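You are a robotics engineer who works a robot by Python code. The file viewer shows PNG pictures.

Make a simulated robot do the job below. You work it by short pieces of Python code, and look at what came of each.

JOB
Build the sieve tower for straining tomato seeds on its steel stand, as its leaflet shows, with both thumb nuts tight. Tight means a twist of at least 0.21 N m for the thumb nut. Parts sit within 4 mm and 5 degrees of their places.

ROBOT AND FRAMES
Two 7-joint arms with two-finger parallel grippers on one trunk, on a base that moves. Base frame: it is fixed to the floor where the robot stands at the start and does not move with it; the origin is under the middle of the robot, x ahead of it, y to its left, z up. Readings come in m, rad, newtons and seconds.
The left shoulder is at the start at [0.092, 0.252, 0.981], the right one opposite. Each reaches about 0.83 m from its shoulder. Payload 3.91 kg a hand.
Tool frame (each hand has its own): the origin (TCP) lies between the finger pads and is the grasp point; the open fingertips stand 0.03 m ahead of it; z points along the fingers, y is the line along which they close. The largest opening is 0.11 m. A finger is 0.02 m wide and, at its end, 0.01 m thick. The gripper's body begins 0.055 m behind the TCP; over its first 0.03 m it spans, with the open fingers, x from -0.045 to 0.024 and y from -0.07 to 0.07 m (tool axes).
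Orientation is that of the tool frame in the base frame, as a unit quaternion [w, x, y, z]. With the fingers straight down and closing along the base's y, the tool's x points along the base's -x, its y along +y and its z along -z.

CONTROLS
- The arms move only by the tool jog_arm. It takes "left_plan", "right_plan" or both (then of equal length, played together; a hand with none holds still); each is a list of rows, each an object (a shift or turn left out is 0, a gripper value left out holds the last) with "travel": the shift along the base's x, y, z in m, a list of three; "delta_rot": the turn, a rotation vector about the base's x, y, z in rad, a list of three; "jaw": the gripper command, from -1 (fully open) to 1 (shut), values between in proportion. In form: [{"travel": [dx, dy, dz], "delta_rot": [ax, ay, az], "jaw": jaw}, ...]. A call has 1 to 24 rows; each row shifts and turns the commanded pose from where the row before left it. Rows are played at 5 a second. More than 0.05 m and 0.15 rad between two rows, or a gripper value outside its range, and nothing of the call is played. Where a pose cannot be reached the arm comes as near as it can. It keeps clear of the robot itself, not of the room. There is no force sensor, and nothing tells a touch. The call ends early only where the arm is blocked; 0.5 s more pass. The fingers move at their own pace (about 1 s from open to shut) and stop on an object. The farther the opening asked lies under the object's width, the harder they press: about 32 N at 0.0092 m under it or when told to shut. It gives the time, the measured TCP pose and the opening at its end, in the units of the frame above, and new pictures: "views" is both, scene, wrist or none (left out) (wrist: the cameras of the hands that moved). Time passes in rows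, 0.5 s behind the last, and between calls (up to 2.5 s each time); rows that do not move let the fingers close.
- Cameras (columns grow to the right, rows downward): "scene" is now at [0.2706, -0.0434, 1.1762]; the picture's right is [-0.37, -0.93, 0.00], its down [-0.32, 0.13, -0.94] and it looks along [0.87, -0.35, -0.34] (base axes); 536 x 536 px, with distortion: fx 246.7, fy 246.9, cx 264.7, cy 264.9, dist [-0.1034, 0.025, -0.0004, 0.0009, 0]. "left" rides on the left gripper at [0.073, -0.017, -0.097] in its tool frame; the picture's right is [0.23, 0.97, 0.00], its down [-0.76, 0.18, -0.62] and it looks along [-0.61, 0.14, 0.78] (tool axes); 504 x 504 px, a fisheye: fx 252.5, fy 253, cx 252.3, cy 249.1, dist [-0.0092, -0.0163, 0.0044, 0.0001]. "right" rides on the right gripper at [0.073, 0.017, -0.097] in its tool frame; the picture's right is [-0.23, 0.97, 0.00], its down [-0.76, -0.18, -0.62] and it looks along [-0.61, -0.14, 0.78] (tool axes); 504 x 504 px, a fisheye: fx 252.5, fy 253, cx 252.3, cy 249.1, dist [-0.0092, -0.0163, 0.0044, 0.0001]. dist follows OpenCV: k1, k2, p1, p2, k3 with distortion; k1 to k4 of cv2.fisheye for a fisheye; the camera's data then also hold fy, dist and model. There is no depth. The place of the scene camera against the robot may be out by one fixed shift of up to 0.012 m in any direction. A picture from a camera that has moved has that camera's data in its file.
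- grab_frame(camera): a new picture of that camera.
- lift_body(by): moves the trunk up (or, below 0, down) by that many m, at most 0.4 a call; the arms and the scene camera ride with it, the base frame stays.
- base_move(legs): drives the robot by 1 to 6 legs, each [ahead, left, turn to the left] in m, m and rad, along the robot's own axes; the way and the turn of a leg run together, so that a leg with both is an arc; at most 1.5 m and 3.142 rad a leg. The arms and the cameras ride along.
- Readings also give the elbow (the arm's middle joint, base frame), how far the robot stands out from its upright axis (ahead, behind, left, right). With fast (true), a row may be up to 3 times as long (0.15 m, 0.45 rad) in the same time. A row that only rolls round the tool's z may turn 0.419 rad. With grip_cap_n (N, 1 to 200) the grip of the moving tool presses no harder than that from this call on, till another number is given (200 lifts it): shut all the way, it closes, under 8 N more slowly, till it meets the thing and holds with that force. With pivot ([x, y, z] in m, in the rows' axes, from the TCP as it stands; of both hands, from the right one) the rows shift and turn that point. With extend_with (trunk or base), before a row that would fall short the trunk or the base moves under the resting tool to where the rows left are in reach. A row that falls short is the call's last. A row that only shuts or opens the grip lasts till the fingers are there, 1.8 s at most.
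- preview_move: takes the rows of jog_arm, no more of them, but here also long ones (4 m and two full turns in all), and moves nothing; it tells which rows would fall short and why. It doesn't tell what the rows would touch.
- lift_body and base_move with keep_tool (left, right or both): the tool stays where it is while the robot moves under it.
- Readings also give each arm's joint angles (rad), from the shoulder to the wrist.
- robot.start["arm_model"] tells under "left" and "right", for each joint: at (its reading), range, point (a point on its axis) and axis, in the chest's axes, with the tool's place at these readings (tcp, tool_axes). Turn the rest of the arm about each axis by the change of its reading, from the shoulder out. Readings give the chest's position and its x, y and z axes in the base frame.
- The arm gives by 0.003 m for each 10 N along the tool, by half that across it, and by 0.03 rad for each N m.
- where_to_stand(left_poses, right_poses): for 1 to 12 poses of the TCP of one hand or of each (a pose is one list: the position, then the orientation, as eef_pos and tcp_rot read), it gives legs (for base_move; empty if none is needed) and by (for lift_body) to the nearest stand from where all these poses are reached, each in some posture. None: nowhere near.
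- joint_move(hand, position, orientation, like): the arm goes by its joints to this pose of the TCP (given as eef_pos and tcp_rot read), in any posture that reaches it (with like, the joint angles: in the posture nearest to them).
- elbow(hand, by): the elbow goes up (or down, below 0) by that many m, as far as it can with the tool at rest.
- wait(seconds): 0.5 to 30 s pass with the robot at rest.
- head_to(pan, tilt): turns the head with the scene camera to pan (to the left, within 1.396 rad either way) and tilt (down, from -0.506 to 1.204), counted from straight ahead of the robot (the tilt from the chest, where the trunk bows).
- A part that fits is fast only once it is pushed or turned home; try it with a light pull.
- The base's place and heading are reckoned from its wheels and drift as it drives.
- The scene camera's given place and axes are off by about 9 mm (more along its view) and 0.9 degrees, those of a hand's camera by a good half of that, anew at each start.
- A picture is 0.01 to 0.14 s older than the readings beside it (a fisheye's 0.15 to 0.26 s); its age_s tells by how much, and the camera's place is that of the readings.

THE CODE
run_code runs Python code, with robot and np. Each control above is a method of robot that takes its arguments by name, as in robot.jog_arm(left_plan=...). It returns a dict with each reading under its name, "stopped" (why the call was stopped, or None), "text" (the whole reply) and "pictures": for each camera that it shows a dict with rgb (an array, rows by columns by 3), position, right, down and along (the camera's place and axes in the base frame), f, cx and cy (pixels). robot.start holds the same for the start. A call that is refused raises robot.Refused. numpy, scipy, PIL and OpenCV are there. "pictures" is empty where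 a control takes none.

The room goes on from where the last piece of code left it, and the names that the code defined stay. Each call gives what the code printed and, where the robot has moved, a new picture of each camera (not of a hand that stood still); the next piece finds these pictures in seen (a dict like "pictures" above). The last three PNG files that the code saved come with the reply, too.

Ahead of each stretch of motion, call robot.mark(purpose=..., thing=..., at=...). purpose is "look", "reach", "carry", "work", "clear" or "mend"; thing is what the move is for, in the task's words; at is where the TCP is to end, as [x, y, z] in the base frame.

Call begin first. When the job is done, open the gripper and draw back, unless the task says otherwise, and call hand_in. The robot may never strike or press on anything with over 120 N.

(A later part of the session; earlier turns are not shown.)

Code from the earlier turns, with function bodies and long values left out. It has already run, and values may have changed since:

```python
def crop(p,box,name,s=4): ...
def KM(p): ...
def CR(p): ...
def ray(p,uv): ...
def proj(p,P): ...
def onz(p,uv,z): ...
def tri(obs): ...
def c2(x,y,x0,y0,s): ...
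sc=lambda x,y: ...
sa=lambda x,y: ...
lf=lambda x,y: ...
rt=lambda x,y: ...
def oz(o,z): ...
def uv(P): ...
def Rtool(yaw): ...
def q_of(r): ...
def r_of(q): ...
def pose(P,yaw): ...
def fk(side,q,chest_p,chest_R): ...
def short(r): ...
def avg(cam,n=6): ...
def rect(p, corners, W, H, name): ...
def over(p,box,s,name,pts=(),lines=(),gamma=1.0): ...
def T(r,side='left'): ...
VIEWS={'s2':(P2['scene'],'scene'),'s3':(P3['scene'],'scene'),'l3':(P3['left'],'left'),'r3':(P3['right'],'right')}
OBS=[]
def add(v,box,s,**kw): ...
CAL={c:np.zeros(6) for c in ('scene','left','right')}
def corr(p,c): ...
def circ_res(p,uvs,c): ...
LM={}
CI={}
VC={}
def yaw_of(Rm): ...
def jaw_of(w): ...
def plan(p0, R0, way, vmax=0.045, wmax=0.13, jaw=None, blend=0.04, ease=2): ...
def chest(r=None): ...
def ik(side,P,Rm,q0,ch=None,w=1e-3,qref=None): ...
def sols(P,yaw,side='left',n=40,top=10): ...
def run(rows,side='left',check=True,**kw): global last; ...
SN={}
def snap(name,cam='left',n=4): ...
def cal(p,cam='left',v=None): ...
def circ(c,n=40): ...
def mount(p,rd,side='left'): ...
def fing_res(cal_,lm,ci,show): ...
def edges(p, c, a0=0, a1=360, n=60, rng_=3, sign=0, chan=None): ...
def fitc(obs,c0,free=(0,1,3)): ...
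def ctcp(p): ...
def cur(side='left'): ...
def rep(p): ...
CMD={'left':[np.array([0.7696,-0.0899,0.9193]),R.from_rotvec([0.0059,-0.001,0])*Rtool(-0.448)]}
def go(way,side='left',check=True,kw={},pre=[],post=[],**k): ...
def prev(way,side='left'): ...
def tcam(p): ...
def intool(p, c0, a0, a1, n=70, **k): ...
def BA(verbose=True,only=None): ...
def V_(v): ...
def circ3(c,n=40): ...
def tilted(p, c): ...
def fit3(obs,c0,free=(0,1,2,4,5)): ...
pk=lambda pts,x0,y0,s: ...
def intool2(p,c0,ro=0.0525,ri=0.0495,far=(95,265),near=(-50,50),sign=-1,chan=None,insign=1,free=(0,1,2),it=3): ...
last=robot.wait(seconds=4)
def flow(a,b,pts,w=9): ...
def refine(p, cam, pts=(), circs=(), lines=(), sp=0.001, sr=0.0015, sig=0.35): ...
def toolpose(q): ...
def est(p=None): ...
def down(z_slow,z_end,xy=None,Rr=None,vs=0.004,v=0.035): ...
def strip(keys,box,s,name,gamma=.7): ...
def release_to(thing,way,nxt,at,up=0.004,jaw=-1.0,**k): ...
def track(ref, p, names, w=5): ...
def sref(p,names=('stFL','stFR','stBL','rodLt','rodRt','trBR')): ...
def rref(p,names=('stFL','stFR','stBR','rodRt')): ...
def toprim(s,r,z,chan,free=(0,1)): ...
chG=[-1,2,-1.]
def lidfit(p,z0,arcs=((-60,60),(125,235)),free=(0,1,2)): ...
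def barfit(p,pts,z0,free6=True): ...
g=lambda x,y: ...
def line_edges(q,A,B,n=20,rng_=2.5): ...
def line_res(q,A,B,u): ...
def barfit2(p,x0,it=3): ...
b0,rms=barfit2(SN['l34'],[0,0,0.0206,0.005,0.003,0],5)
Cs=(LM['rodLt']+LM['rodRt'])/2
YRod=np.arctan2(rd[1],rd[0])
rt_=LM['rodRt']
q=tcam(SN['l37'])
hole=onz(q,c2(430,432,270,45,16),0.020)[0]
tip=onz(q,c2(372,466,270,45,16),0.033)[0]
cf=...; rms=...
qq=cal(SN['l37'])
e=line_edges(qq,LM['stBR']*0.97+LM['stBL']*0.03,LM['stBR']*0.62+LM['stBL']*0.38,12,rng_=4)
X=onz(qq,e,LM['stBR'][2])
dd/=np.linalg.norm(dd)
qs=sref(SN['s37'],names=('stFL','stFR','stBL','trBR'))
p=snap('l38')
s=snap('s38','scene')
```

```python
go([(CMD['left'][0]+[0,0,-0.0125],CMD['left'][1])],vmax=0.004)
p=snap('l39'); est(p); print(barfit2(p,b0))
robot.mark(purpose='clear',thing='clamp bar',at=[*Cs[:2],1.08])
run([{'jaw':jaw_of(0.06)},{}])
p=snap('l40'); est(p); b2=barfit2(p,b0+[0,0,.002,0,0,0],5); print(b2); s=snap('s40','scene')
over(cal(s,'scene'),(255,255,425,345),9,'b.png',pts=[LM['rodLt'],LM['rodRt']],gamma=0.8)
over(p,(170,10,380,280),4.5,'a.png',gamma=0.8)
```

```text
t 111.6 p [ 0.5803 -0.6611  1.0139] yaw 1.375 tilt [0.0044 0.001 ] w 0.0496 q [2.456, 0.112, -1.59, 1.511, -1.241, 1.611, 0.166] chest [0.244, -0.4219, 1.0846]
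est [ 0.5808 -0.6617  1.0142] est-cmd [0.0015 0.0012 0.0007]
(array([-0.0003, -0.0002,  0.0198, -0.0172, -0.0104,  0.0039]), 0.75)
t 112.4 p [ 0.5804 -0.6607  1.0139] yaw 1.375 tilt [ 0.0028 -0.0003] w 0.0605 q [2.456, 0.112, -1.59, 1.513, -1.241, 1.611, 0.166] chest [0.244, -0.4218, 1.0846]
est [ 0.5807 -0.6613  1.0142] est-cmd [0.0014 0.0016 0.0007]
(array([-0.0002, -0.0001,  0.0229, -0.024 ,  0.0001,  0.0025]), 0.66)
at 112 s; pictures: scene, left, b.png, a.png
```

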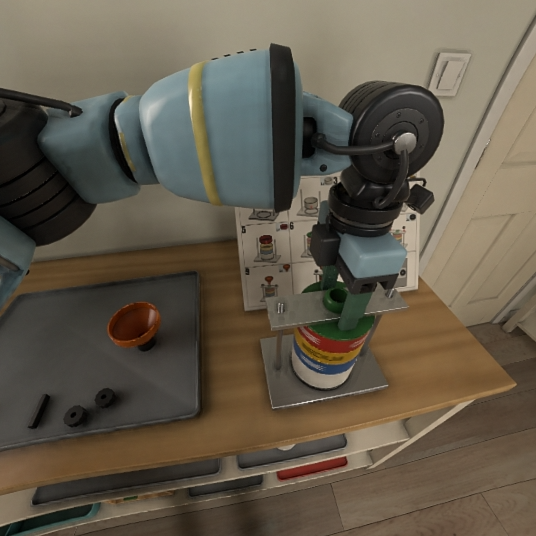

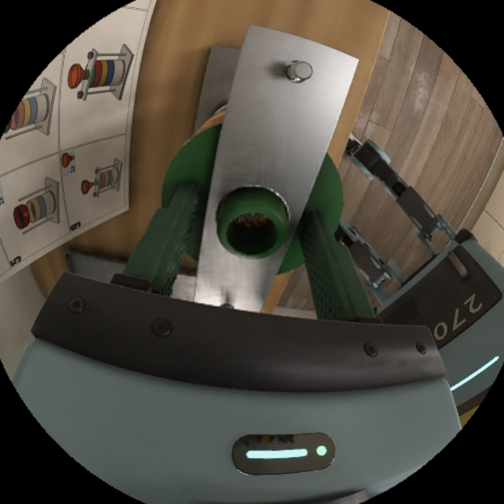

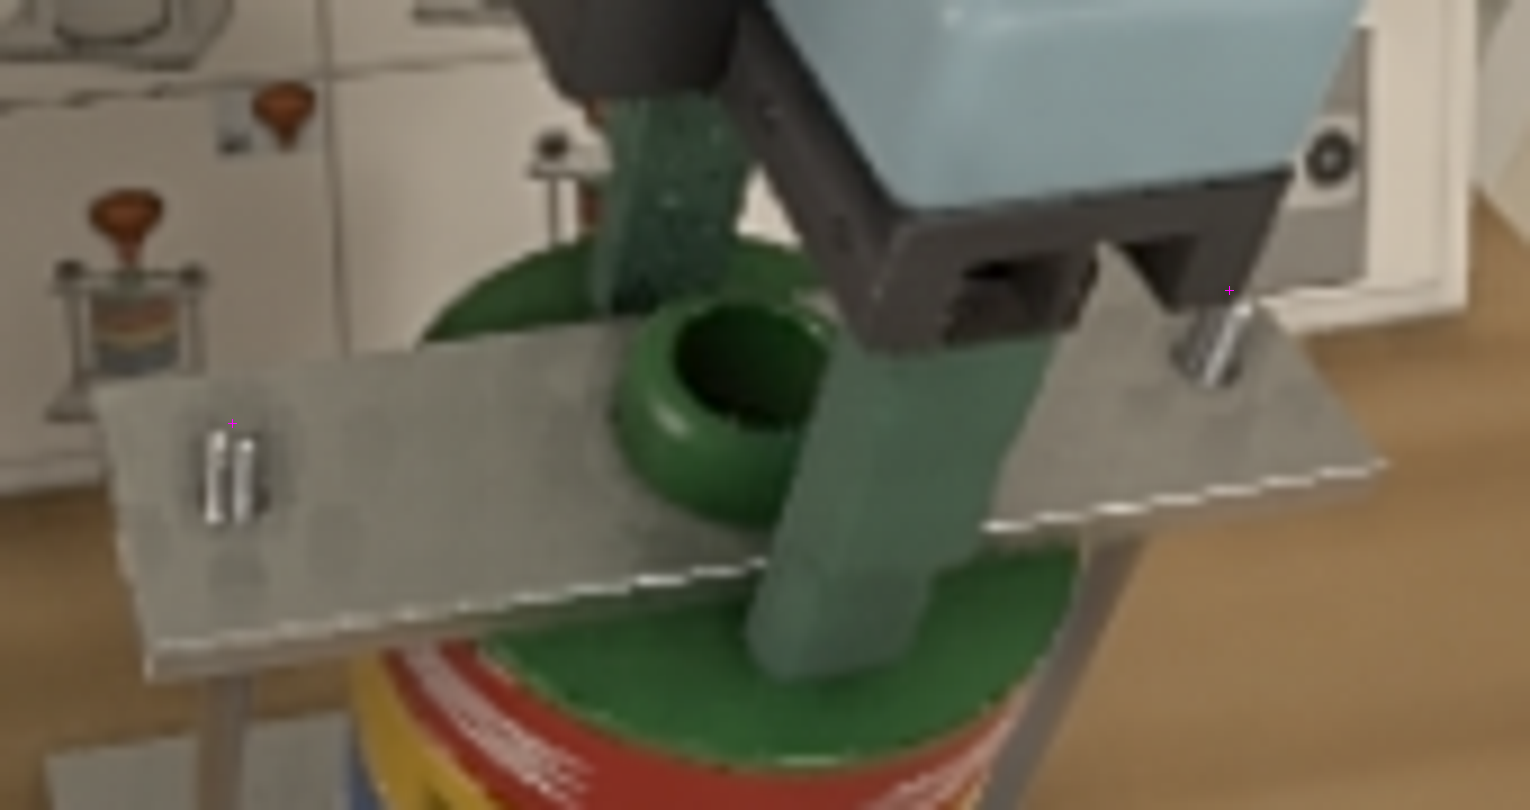

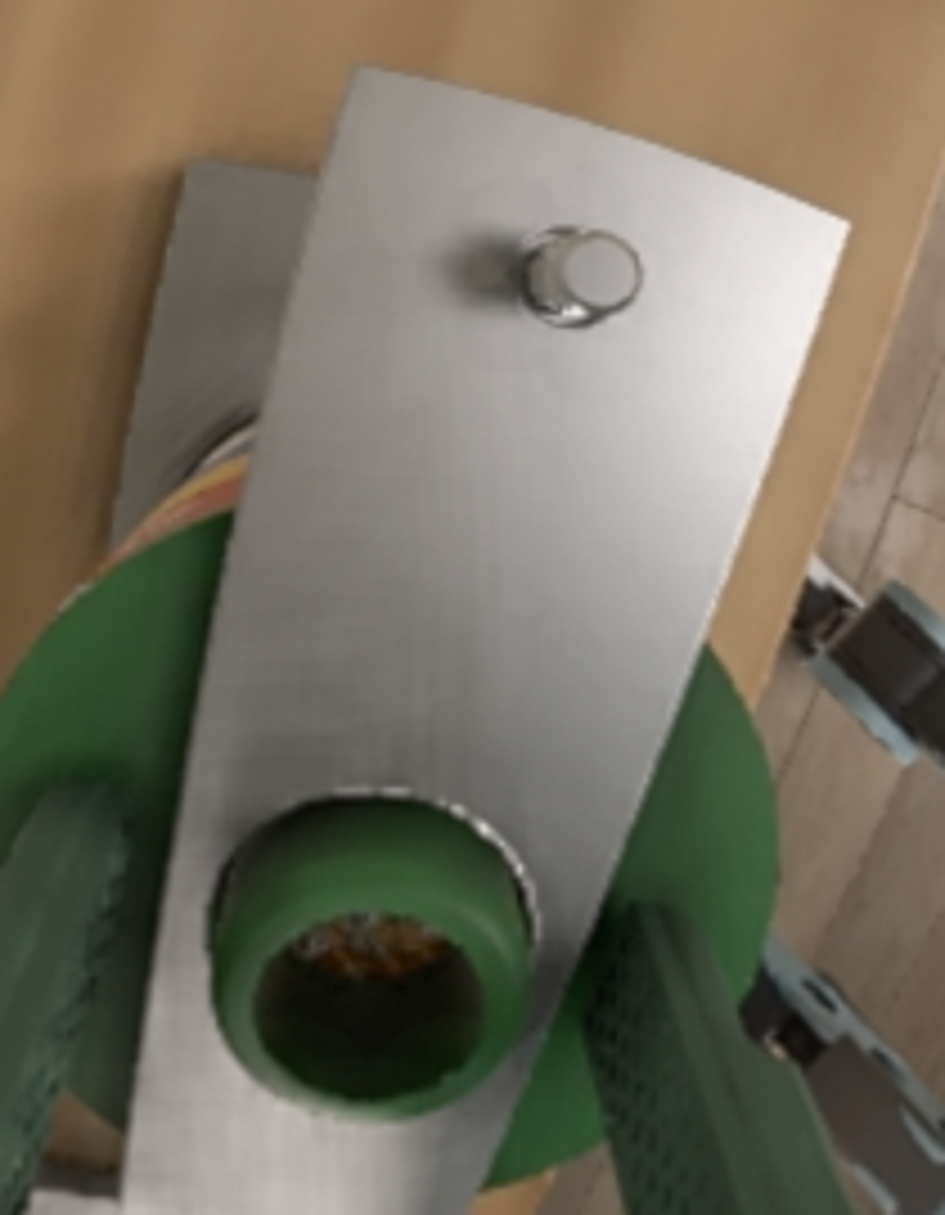

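```python
print(last['text'])
NA=LM['nutA']; NB=LM['nutB']; YA=1.91
def turnrows(y0,y1,n): return [(y0+(y1-y0)*(i+1)/n) for i in range(n)]
for nm in('rodLt','rodRt'):
    P=np.r_[LM[nm][:2],1.035]
    prev([(P+[0,0,.03],Rtool(1.377)),(P,Rtool(3.0)),(P,Rtool(3.95)),(P,Rtool(2)),(P,Rtool(0)),(P,Rtool(-1.55))])
way=[([*CMD['left'][0][:2],1.075],Rtool(YRod)),([0.62,-0.48,1.06],Rtool(1.6)),([*NA[:2],0.96],Rtool(YA)),(np.r_[NA[:2],0.888]-[0.001,0.002,0.001],Rtool(YA))]
prev(way+[(np.r_[NA[:2],0.857],Rtool(YA))])
```

```text
t: 112.4
left_eef_pos: [0.5804, -0.6607, 1.0139]
left_tcp_rot: [0.001, -0.635, 0.773, 0.001]
left_grip_width: 0.0605
left_joint angles: [2.456, 0.112, -1.59, 1.513, -1.241, 1.611, 0.166]
left_elbow: [0.6619, -0.3653, 1.1847]
right_eef_pos: [0.2519, -0.8714, 1.2291]
right_tcp_rot: [-0.001, 0.261, 0.965, 0.0]
right_grip_width: 0.11
right_joint angles: [0.843, 2.236, 0.4, 1.873, 2.471, -1.936, 0.518]
right_elbow: [-0.0251, -0.8523, 1.2863]
left joints allow a turn about the tool's z of: [3.142, -3.142]
trunk travel left (down, up): [-0.337, 0.178]
robot x, y, heading: [0.1967, -0.3947, -0.523]
stands out: [0.534, 0.309, 0.322, 0.587]
chest position: [0.244, -0.4218, 1.0846]
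chest axes: [[0.7365, -0.4288, -0.5232], [0.5031, 0.8642, 0.0], [0.4522, -0.2632, 0.8522]]
head pan, tilt: [0.171, 0.705]
every row is in reach
every row is in reach
every row is in reach
at 112 s; pictures: scene
```

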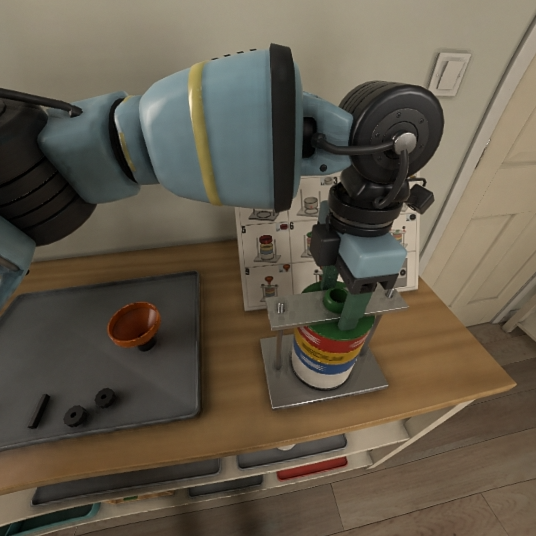

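```python
robot.mark(purpose='reach',thing='first thumb nut',at=[*NA[:2],0.857])
rows=plan(*CMD['left'],way,blend=0.03,vmax=0.04)+[{}]; print(len(rows))
for r_ in rows[5:]: r_['jaw']=jaw_of(0.046)
run(rows); CMD['left']=[way[-1][0],way[-1][1]]
p=snap('l41',n=8); est(p); rep(p)
over(cal(p),(190,120,330,270),9,'a.png',pts=[NA,NB],gamma=0.5)
```

```text
17
t 116.0 p [ 0.6356 -0.2953  0.8876] yaw 1.912 tilt [-0.0012 -0.0016] w 0.0464 q [2.267, 1.36, -1.714, 2.487, -1.553, 1.545, 0.422] chest [0.2437, -0.422, 1.0861]
est [ 0.6356 -0.2951  0.8879] est-cmd [-0.0001  0.0032  0.0009]
cam tcp [ 0.6352 -0.2947  0.8871] yaw 1.9127 tilt [-0.0045  0.0012] | reading-cam [ 0.0004 -0.0006  0.0005] [ 0.0034 -0.0029 -0.0009]
at 116 s; pictures: scene, left, a.png
```

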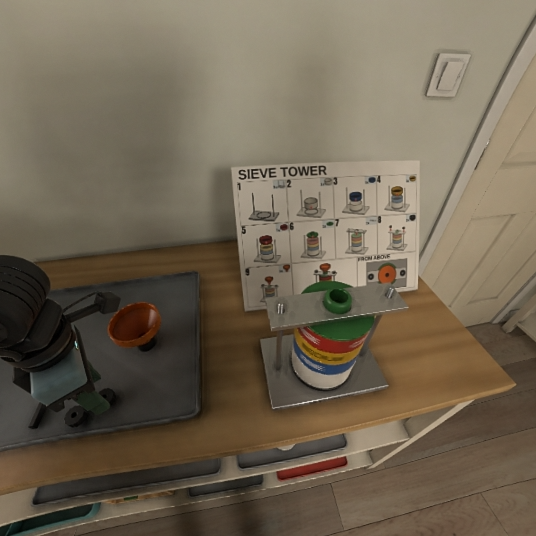

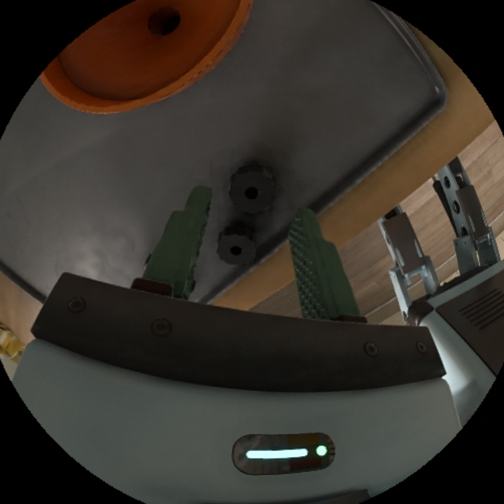

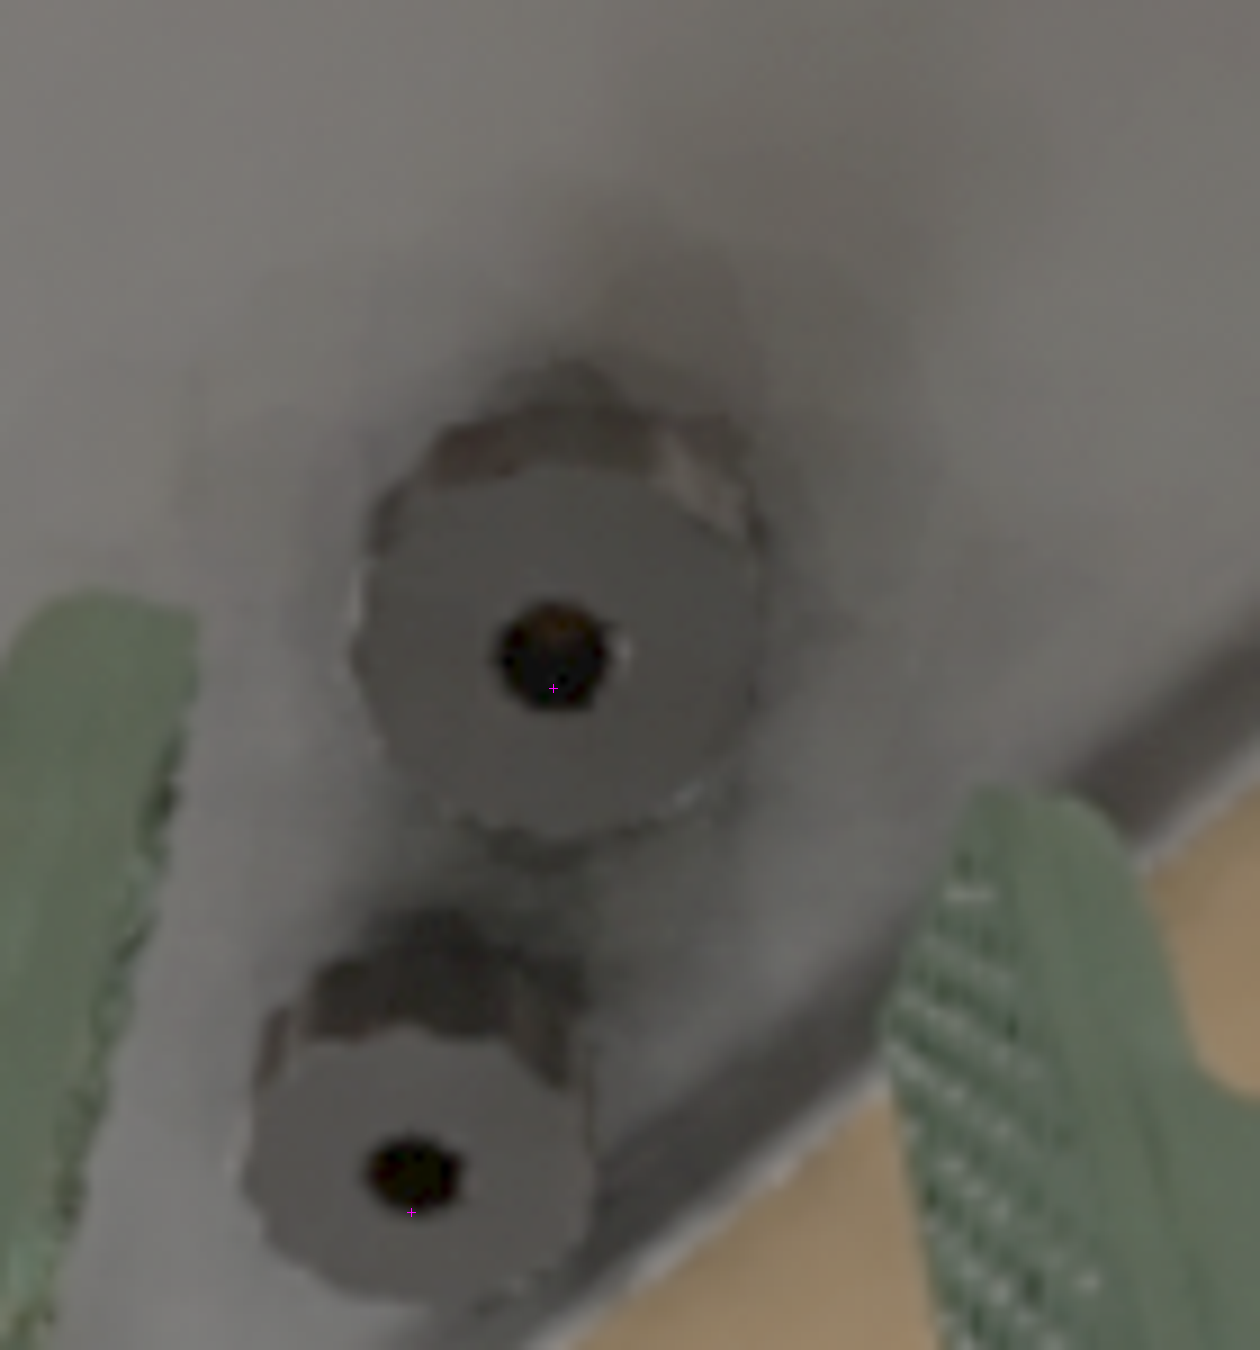

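```python
VIEWS['l41']=(SN['l41'],'left'); VIEWS['l34']=(SN['l34'],'left')
add('l41',(190,120),9,nutA=(557,655),nutB=(413,1176))
add('l34',(160,0),4.5,nutB=(917,72))
chO=[1.5,0,-1.5]
cc=CI['fun'].copy()
for v,ar in(('l41',(150,260)),('l20',(-60,30))):
    q=cal(SN[v]); e=edges(q,cc+[0,0,0,0.0007],*ar,30,sign=-1,chan=chO,rng_=6); print(v,len(e),circ_res(q,e,cc).round(1))
BA(False)
for k in('barL','barR','nutA','nutB','rodLt','rodRt'): print(k,LM[k])
print(CAL['left'],VC['l41'],CI['fing'])
for v,k,u in OBS:
    if k in('nutA','nutB'): print(v,k,(proj(V_(v),LM[k])[0]-u).round(1))
q=tcam(SN['l41']); 
for z in(0.046,0.048,0.050): print(z,onz(q,pk([(557,655),(413,1176)],190,120,9),z), np.linalg.norm(np.diff(onz(q,pk([(557,655),(413,1176)],190,120,9),z),axis=0)))
print(np.linalg.norm(LM['nutA']-LM['nutB']))
```

```text
l41 14 [-7.2 -5.2 -5.4 -6.9 -6.5 -7.2 -6.6 -6.4 -6.3 -7.5 -6.5 -6.9 -6.8 -6.4]
l20 30 [-4.  -4.2 -3.9 -3.8 -3.6 -3.3 -3.  -2.8 -2.9 -2.6 -2.5 -2.6 -2.6 -2.8 -2.7 -2.5 -3.6 -3.7 -3.9 -3.9 -3.9 -3.9 -3.6 -3.6 -3.2 -2.8 -2.4 -1.6 -1.9
 -1.5]
barL [ 0.6718 -0.0601  0.8425]
barR [ 0.6475 -0.2151  0.8425]
nutA [ 0.6369 -0.2966  0.8408]
nutB [ 0.6212 -0.252   0.8405]
rodLt [ 0.5963 -0.5856  1.0056]
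rodRt [ 0.5662 -0.7396  1.0054]
[-0.0009 -0.0004  0.0064 -0.0055  0.0101 -0.0069] [-0.0001  0.0015 -0.0002 -0.0005  0.     -0.0001] [0.0096 0.0008 0.0295 0.    ]
s3 nutA [0.3 0.2]
s3 nutB [ 0.5 -0.1]
l3 nutA [0.1 0.2]
l3 nutB [0.3 0. ]
l4 nutA [-0.  -0.1]
l4 nutB [0.  0.4]
l25 nutA [ 0.  -0.1]
l25 nutB [-0.  -0.1]
l33 nutB [0. 0.]
l41 nutA [-0.1 -0.1]
l41 nutB [0.1 0.3]
l34 nutB [-0.  0.]
0.046 [[ 0.0039 -0.0013  0.046 ]
 [-0.0425 -0.0017  0.046 ]] 0.04637170717516016
0.048 [[ 0.0029 -0.0011  0.048 ]
 [-0.0441 -0.0015  0.048 ]] 0.047043533978801635
0.05 [[ 0.002  -0.0009  0.05  ]
 [-0.0457 -0.0012  0.05  ]] 0.047715360782443116
0.04729958153284108
at 116 s; pictures: none, as the robot has not moved
```

```python
q=tcam(SN['l41']); n0=onz(q,c2(557,655,190,120,9),0.048)[0]
out=pk([(352,650),(385,545),(440,487),(560,463),(665,480),(745,535),(765,620),(700,790),(600,828),(465,822),(385,745)],190,120,9)
print((np.linalg.norm(onz(q,out,0.048)-n0,axis=1)*1000).round(1))
print(fitc([(q,pk([(440,432),(570,402),(655,420)],190,120,9))],[*n0[:2],0.06,0.0158],free=(2,)), fitc([(q,pk([(320,968),(400,945),(500,965)],190,120,9))],[-0.0441,-0.0015,0.06,0.0158],free=(2,)))
Rc=CMD['left'][1]; tgt=CMD['left'][0]+Rc.apply([n0[0],n0[1],0.048-0.0165]); print(tgt)
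go([(tgt,Rc)],vmax=0.012,post=[{}])
p=snap('l42',n=6); est(p)
over(tcam(p),(190,150,330,290),7,'a.png',pts=[[0,0,0.0165]],lines=[circ([0,0,0.0165,0.016])],gamma=0.5)
```

```text
[14.  14.1 14.6 14.1 14.7 15.4 14.3 14.6 14.1 14.8 13.9]
(array([ 0.0029, -0.0011,  0.0555,  0.0158]), 0.11) (array([-0.0441, -0.0015,  0.057 ,  0.0158]), 0.19)
[ 0.6377 -0.3006  0.8555]
t 117.3 p [ 0.6392 -0.2989  0.8551] yaw 1.912 tilt [-0.0012 -0.0016] w 0.0464 q [2.251, 1.335, -1.827, 2.47, -1.655, 1.466, 0.431] chest [0.2438, -0.4219, 1.0845]
est [ 0.6386 -0.2992  0.8558] est-cmd [0.0009 0.0014 0.0003]
at 117 s; pictures: scene, left, a.png
```

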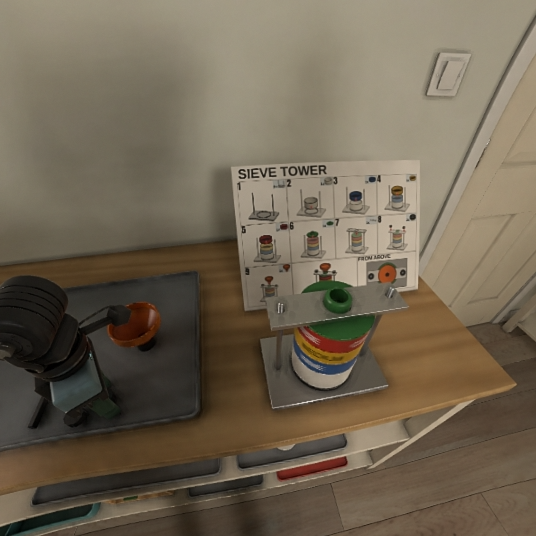

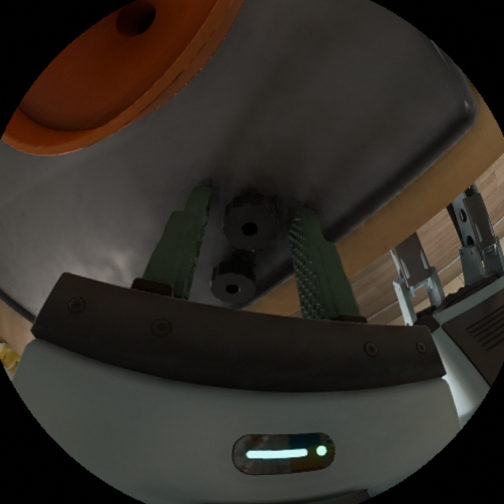

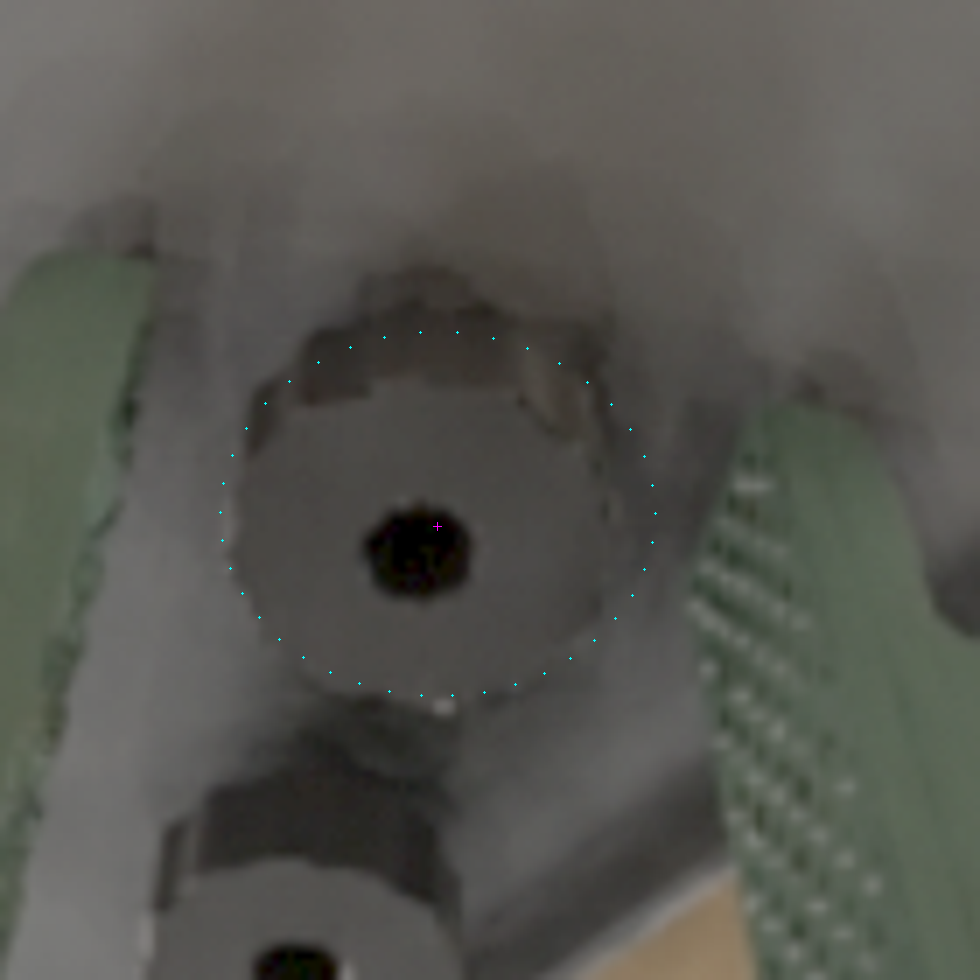

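```python
def dark_centre(p,uv0,r=11):
    g=p['rgb'].astype(float).mean(2); u=np.array(uv0,float)
    for i in range(4):
        x0,y0=int(round(u[0])),int(round(u[1])); yy,xx=np.mgrid[y0-r:y0+r+1,x0-r:x0+r+1]; w=g[yy,xx]; d=np.hypot(xx-u[0],yy-u[1])
        ring=np.median(w[(d>r-2)&(d<=r)]); lo=np.percentile(w[d<r*.5],30); m=np.clip((ring-w)/(ring-lo+1e-6)*1.6-.3,0,1)*(d<=r); u=np.array([(m*xx).sum(),(m*yy).sum()])/m.sum()
    return u
q=tcam(SN['l42']); ua=dark_centre(q,(249.5,228.5)); ub=dark_centre(q,(232,288),9); print(ua,ub)
for z in(0.015,0.0165,0.018): X=onz(q,[ua,ub],z); print(z,X[0],np.linalg.norm(X[0]-X[1]))
q1=tcam(SN['l41']); X=onz(q1,[dark_centre(q1,(251.4,192.3)),dark_centre(q1,(235.4,250.2),9)],0.048); print(np.linalg.norm(X[0]-X[1]))
```

```text
[249.2728 228.5207] [231.7064 288.4248]
0.015 [-0.0017 -0.0011  0.015 ] 0.04673786670409652
0.0165 [-0.0027 -0.0008  0.0165] 0.04739278514099001
0.018 [-0.0037 -0.0006  0.018 ] 0.04804770357788347
0.04672343050233543
at 117 s; pictures: none, as the robot has not moved
```

```python
Rc=CMD['left'][1]; tgt=CMD['left'][0]+Rc.apply([-0.0024,-0.0009,0])
go([(tgt,Rc)],vmax=0.004,post=[{'jaw':1.0}],kw=dict(grip_cap_n=16))
p=snap('l43',n=8); est(p)
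q=tcam(p); ua=dark_centre(q,(252,225)); ub=dark_centre(q,(234,286),9); print(ua,ub)
for z in(0.015,0.0165,0.018): X=onz(q,[ua,ub],z); print(z,X[0],np.linalg.norm(X[0]-X[1]))
over(q,(190,150,330,290),7,'a.png',pts=[[0,0,0.016]],lines=[circ([0,0,0.016,0.0145])],gamma=0.5)
```

```text
t 119.0 p [ 0.6377 -0.2965  0.8553] yaw 1.912 tilt [-0.0012 -0.0016] w 0.0289 q [2.251, 1.346, -1.827, 2.473, -1.655, 1.466, 0.426] chest [0.2437, -0.4219, 1.0845]
est [ 0.638  -0.2965  0.8553] est-cmd [ 0.0003  0.0016 -0.0002]
[251.0164 228.9327] [234.3127 290.0035]
0.015 [-0.0017 -0.0001  0.015 ] 0.04776584225343564
0.0165 [-0.0027  0.0001  0.0165] 0.04843516528744521
0.018 [-0.0037  0.0003  0.018 ] 0.04910448832145475
at 119 s; pictures: scene, left, a.png
```

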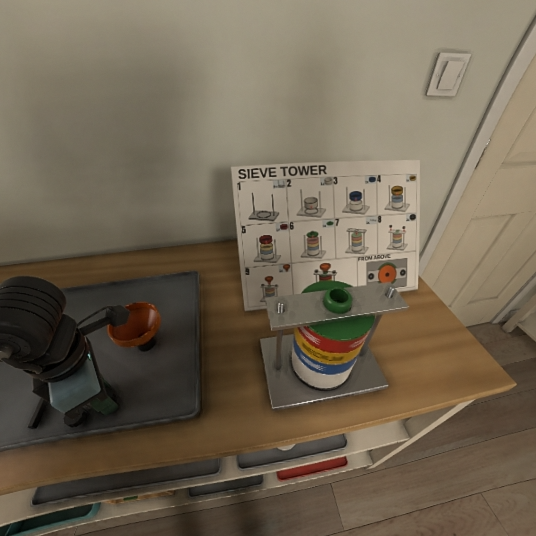

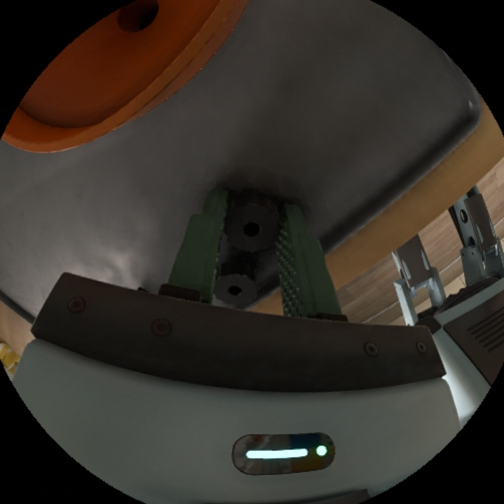

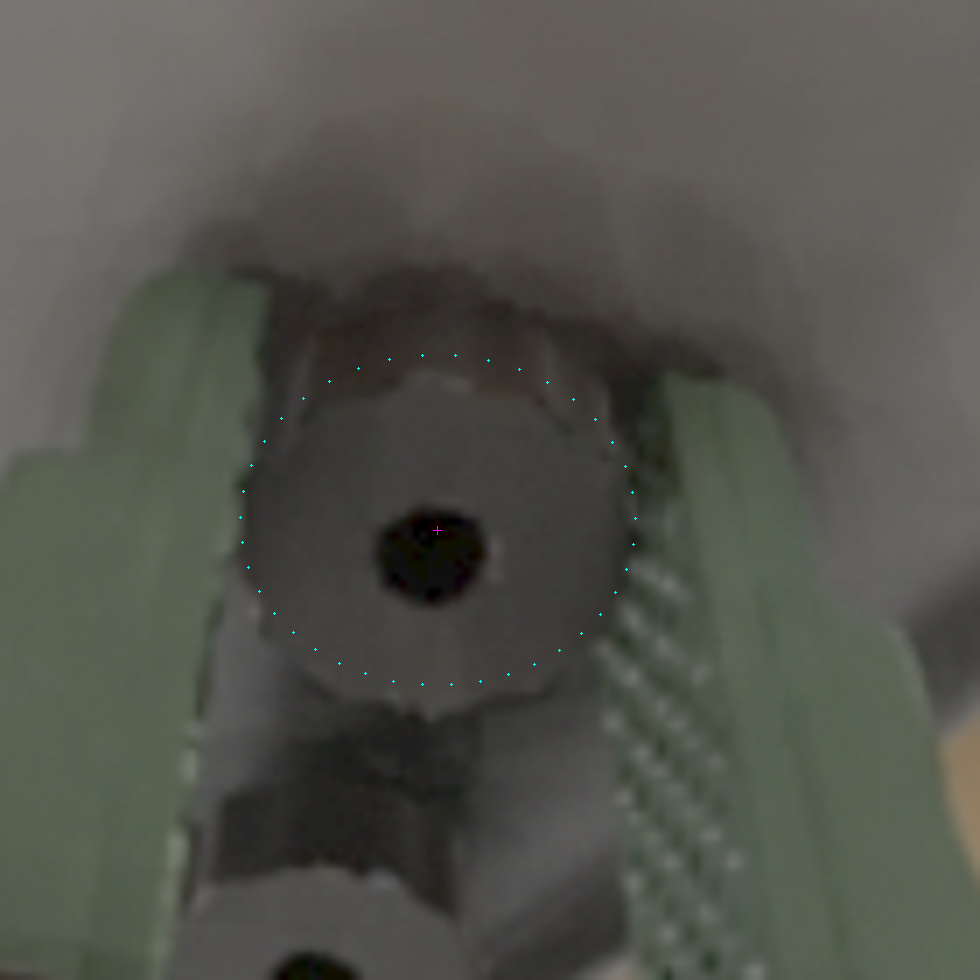

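```python
rep(SN['l42']); rep(SN['l43'])
a=SN['l42']; b=SN['l43']
im=np.stack([(255*(a['rgb'].mean(2)/255)**.5),(255*(b['rgb'].mean(2)/255)**.5),(255*(b['rgb'].mean(2)/255)**.5)],2).astype(np.uint8)
crop(im,(0,0,504,340),'a.png',3)
pts=[(137,16),(468,105),(232,288),(400,215),(455,195),(412,270)]
print(flow(a,b,pts,w=10))
```

```text
cam tcp [ 0.6383 -0.2997  0.8567] yaw 1.9118 tilt [-0.0027  0.0004] | reading-cam [ 0.0009  0.0008 -0.0016] [ 0.0016 -0.002   0.    ]
cam tcp [ 0.6384 -0.2963  0.8549] yaw 1.9111 tilt [-0.0042  0.0005] | reading-cam [-0.0007 -0.0002  0.0004] [ 0.0031 -0.0022  0.0007]
[[2.2200000286102295, -4.619999885559082], [4.380000114440918, 0.05999999865889549], [2.7200000286102295, 1.6299999952316284], [8.149999618530273, -2.369999885559082], [1.690000057220459, 1.809999942779541], [1.2100000381469727, 0.7799999713897705]]
at 119 s; pictures: a.png
```

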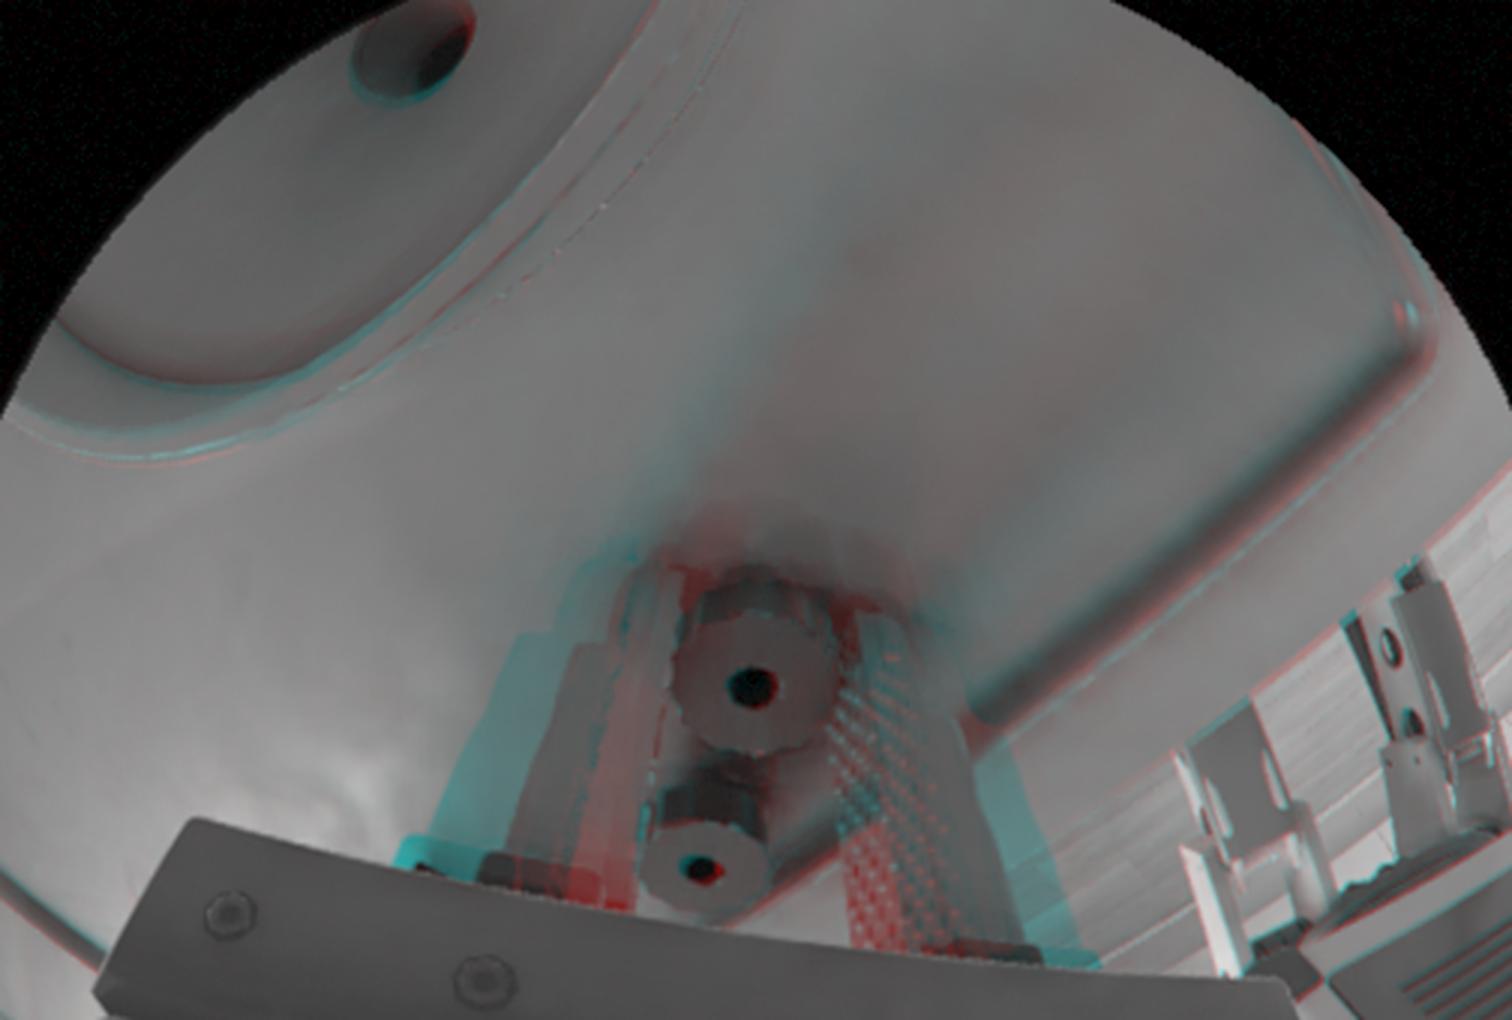

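```python
RL=LM['rodLt'].copy(); RR=LM['rodRt'].copy(); YN=2.7
robot.mark(purpose='carry',thing='first thumb nut',at=[*RL[:2],1.035])
p0=CMD['left'][0]; OFFS=np.array([0.0015,0.0015,0.0005])
way=[([*p0[:2],0.95],Rtool(YA)),([0.615,-0.47,1.085],Rtool(2.45)),(np.r_[RL[:2],1.085]-OFFS,Rtool(YN)),(np.r_[RL[:2],1.062]-OFFS,Rtool(YN))]
print(len(plan(*CMD['left'],way,blend=0.04,vmax=0.035,ease=3)))
go(way,blend=0.04,vmax=0.035,ease=3,post=[{},{}])
p=snap('l44',n=8); est(p); rep(p); s=snap('s44','scene',8)
over(cal(p),(190,130,330,290),8,'a.png',pts=[RL],gamma=0.6)
over(cal(s,'scene'),(245,240,325,330),13,'b.png',pts=[RL],gamma=0.6)
```

```text
17
t 122.9 p [ 0.5951 -0.5867  1.062 ] yaw 2.696 tilt [-0.0024 -0.0015] w 0.0289 q [2.646, 0.328, -1.66, 1.717, -1.07, 1.581, 1.454] chest [0.2437, -0.4219, 1.0841]
est [ 0.5956 -0.5867  1.0624] est-cmd [0.0008 0.0004 0.0009]
cam tcp [ 0.5961 -0.5871  1.0627] yaw 2.6985 tilt [-0.0035  0.0012] | reading-cam [-0.001   0.0004 -0.0007] [ 0.0011 -0.0027 -0.0027]
at 123 s; pictures: scene, left, a.png, b.png
```

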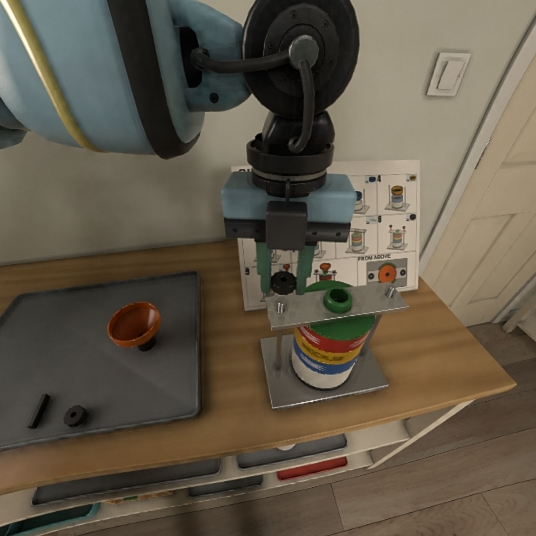

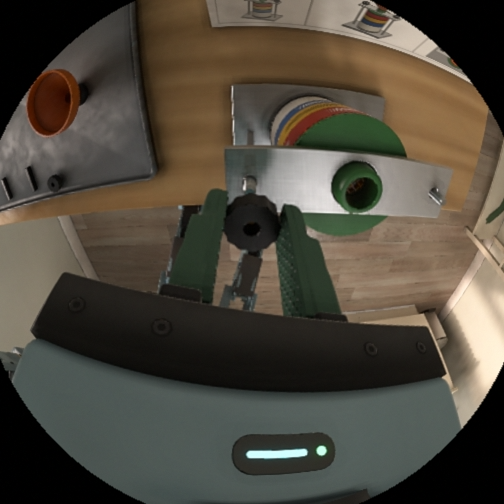

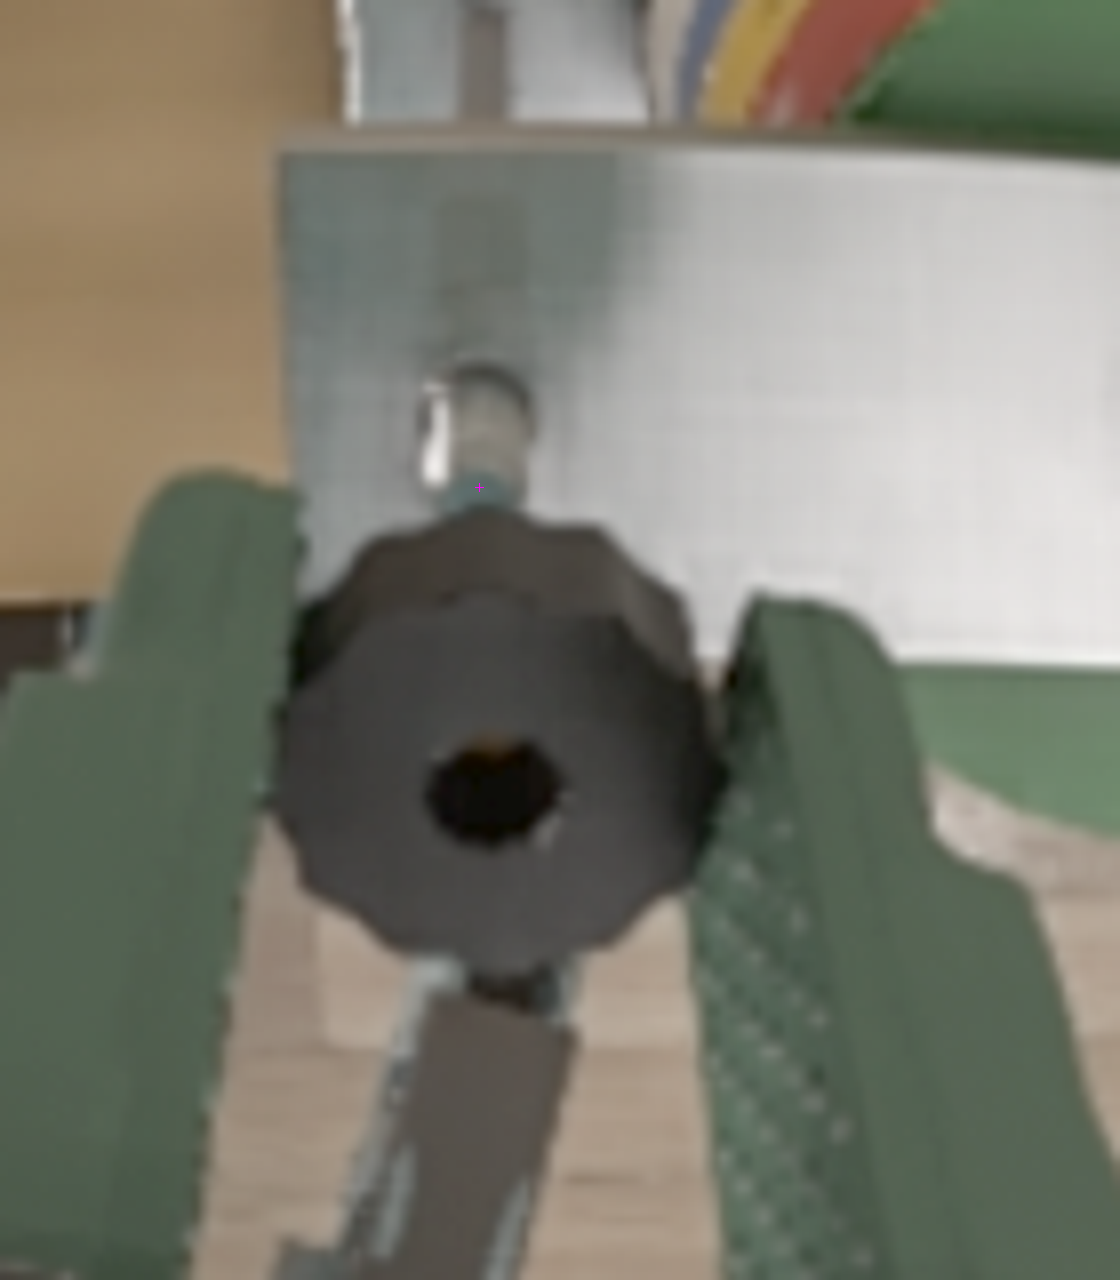

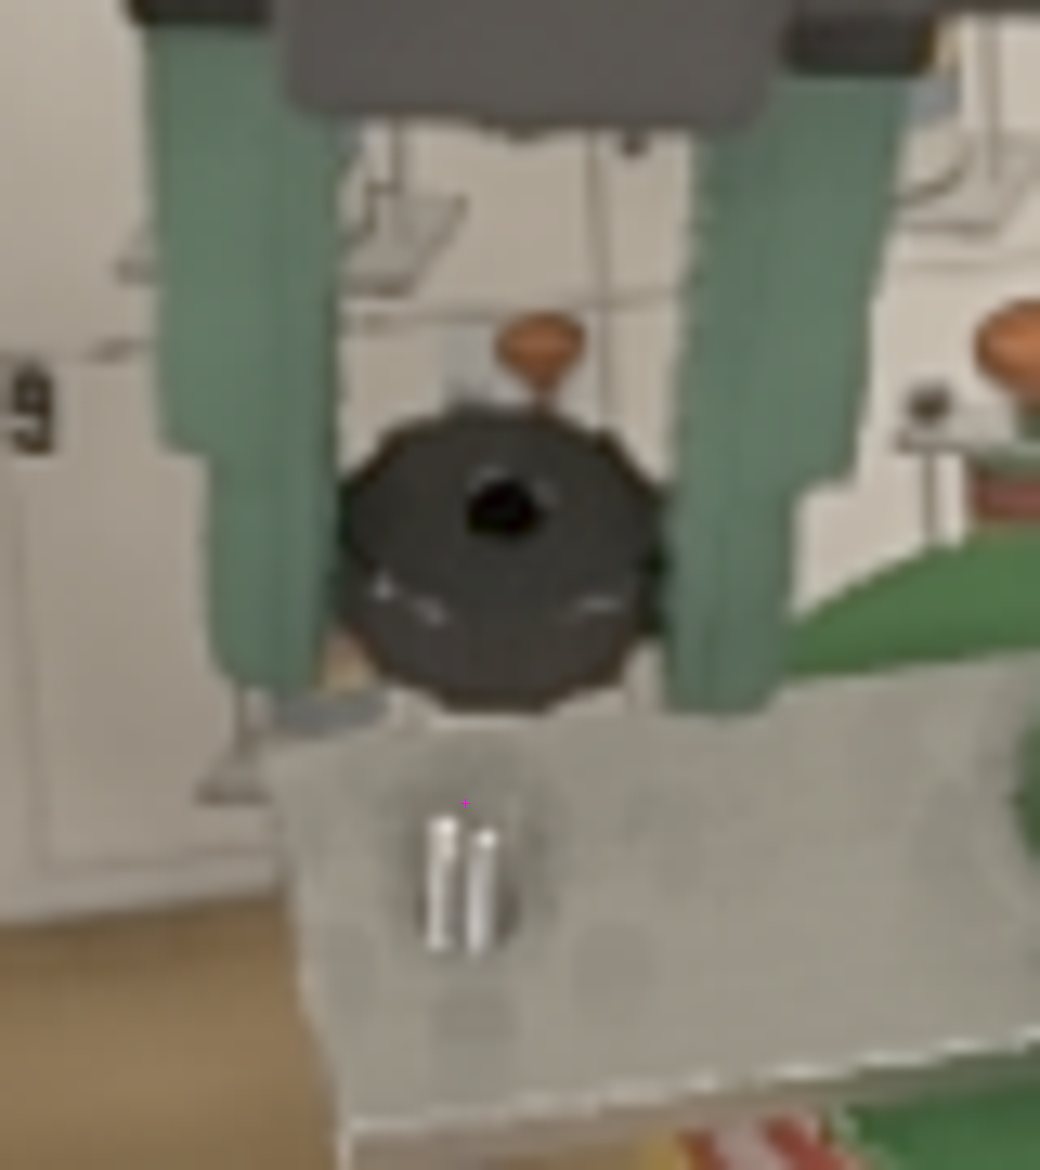

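```python
over(cal(SN['l44']),(215,70,465,220),6,'a.png',pts=[LM[k] for k in('stBL','stBR','rodLt','rodRt')]+[np.r_[RL[:2],0.9913],np.r_[RL[:2],0.83]],gamma=0.7)
qs=sref(SN['s44'],names=('stFL','stFR','stBL','trBR')); ql=cal(SN['l44'])
uh=c2(493,790,190,130,8); us=c2(505,506,245,240,13); print(uh,dark_centre(ql,uh))
X,res=tri([(ql,uh),(qs,us)]); print(X,res,X-RL)
t,Rt=toolpose(ql); print('in tool',Rt.inv().apply(X-t),t)
q=tcam(SN['l44'])
print('rod tip in tool',onz(q,c2(477,503,190,130,8),1.0624-RL[2]))
lob=pk([(262,800),(300,885),(385,950),(500,972),(612,950),(695,882),(727,775)],190,130,8)
for z in(0.013,0.015,0.017): X_=onz(q,lob,z); h=onz(q,uh,z)[0]; print(z,h,(np.linalg.norm(X_-h,axis=1)*1000).round(1))
print(fitc([(q,pk([(365,545),(480,510),(597,528),(680,598)],190,130,8))],[-0.001,0,0.03,0.015],free=(2,)))
```

```text
refine [-0.0004 -0.0003 -0.0002  0.0006 -0.0004  0.0004] rms 0.105
[251.125 228.25 ] [251.1178 228.7695]
[ 0.5947 -0.5865  1.0474] [array([0.4, 0.1]), array([-0.2,  0. ])] [-0.0016 -0.0009  0.0418]
in tool [-0.0015  0.0001  0.0154] [ 0.5961 -0.5871  1.0627]
rod tip in tool [[-0.0017 -0.0015  0.0568]]
0.013 [ 0.     -0.0005  0.013 ] [14.6 14.6 14.7 14.8 15.1 15.  14.7]
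0.015 [-0.0013 -0.0002  0.015 ] [14.9 14.9 15.  15.  15.4 15.3 15. ]
0.017 [-0.0026  0.0001  0.017 ] [15.2 15.2 15.3 15.3 15.7 15.6 15.3]
(array([-0.001 ,  0.    ,  0.0247,  0.015 ]), 0.25)
at 123 s; pictures: a.png
```

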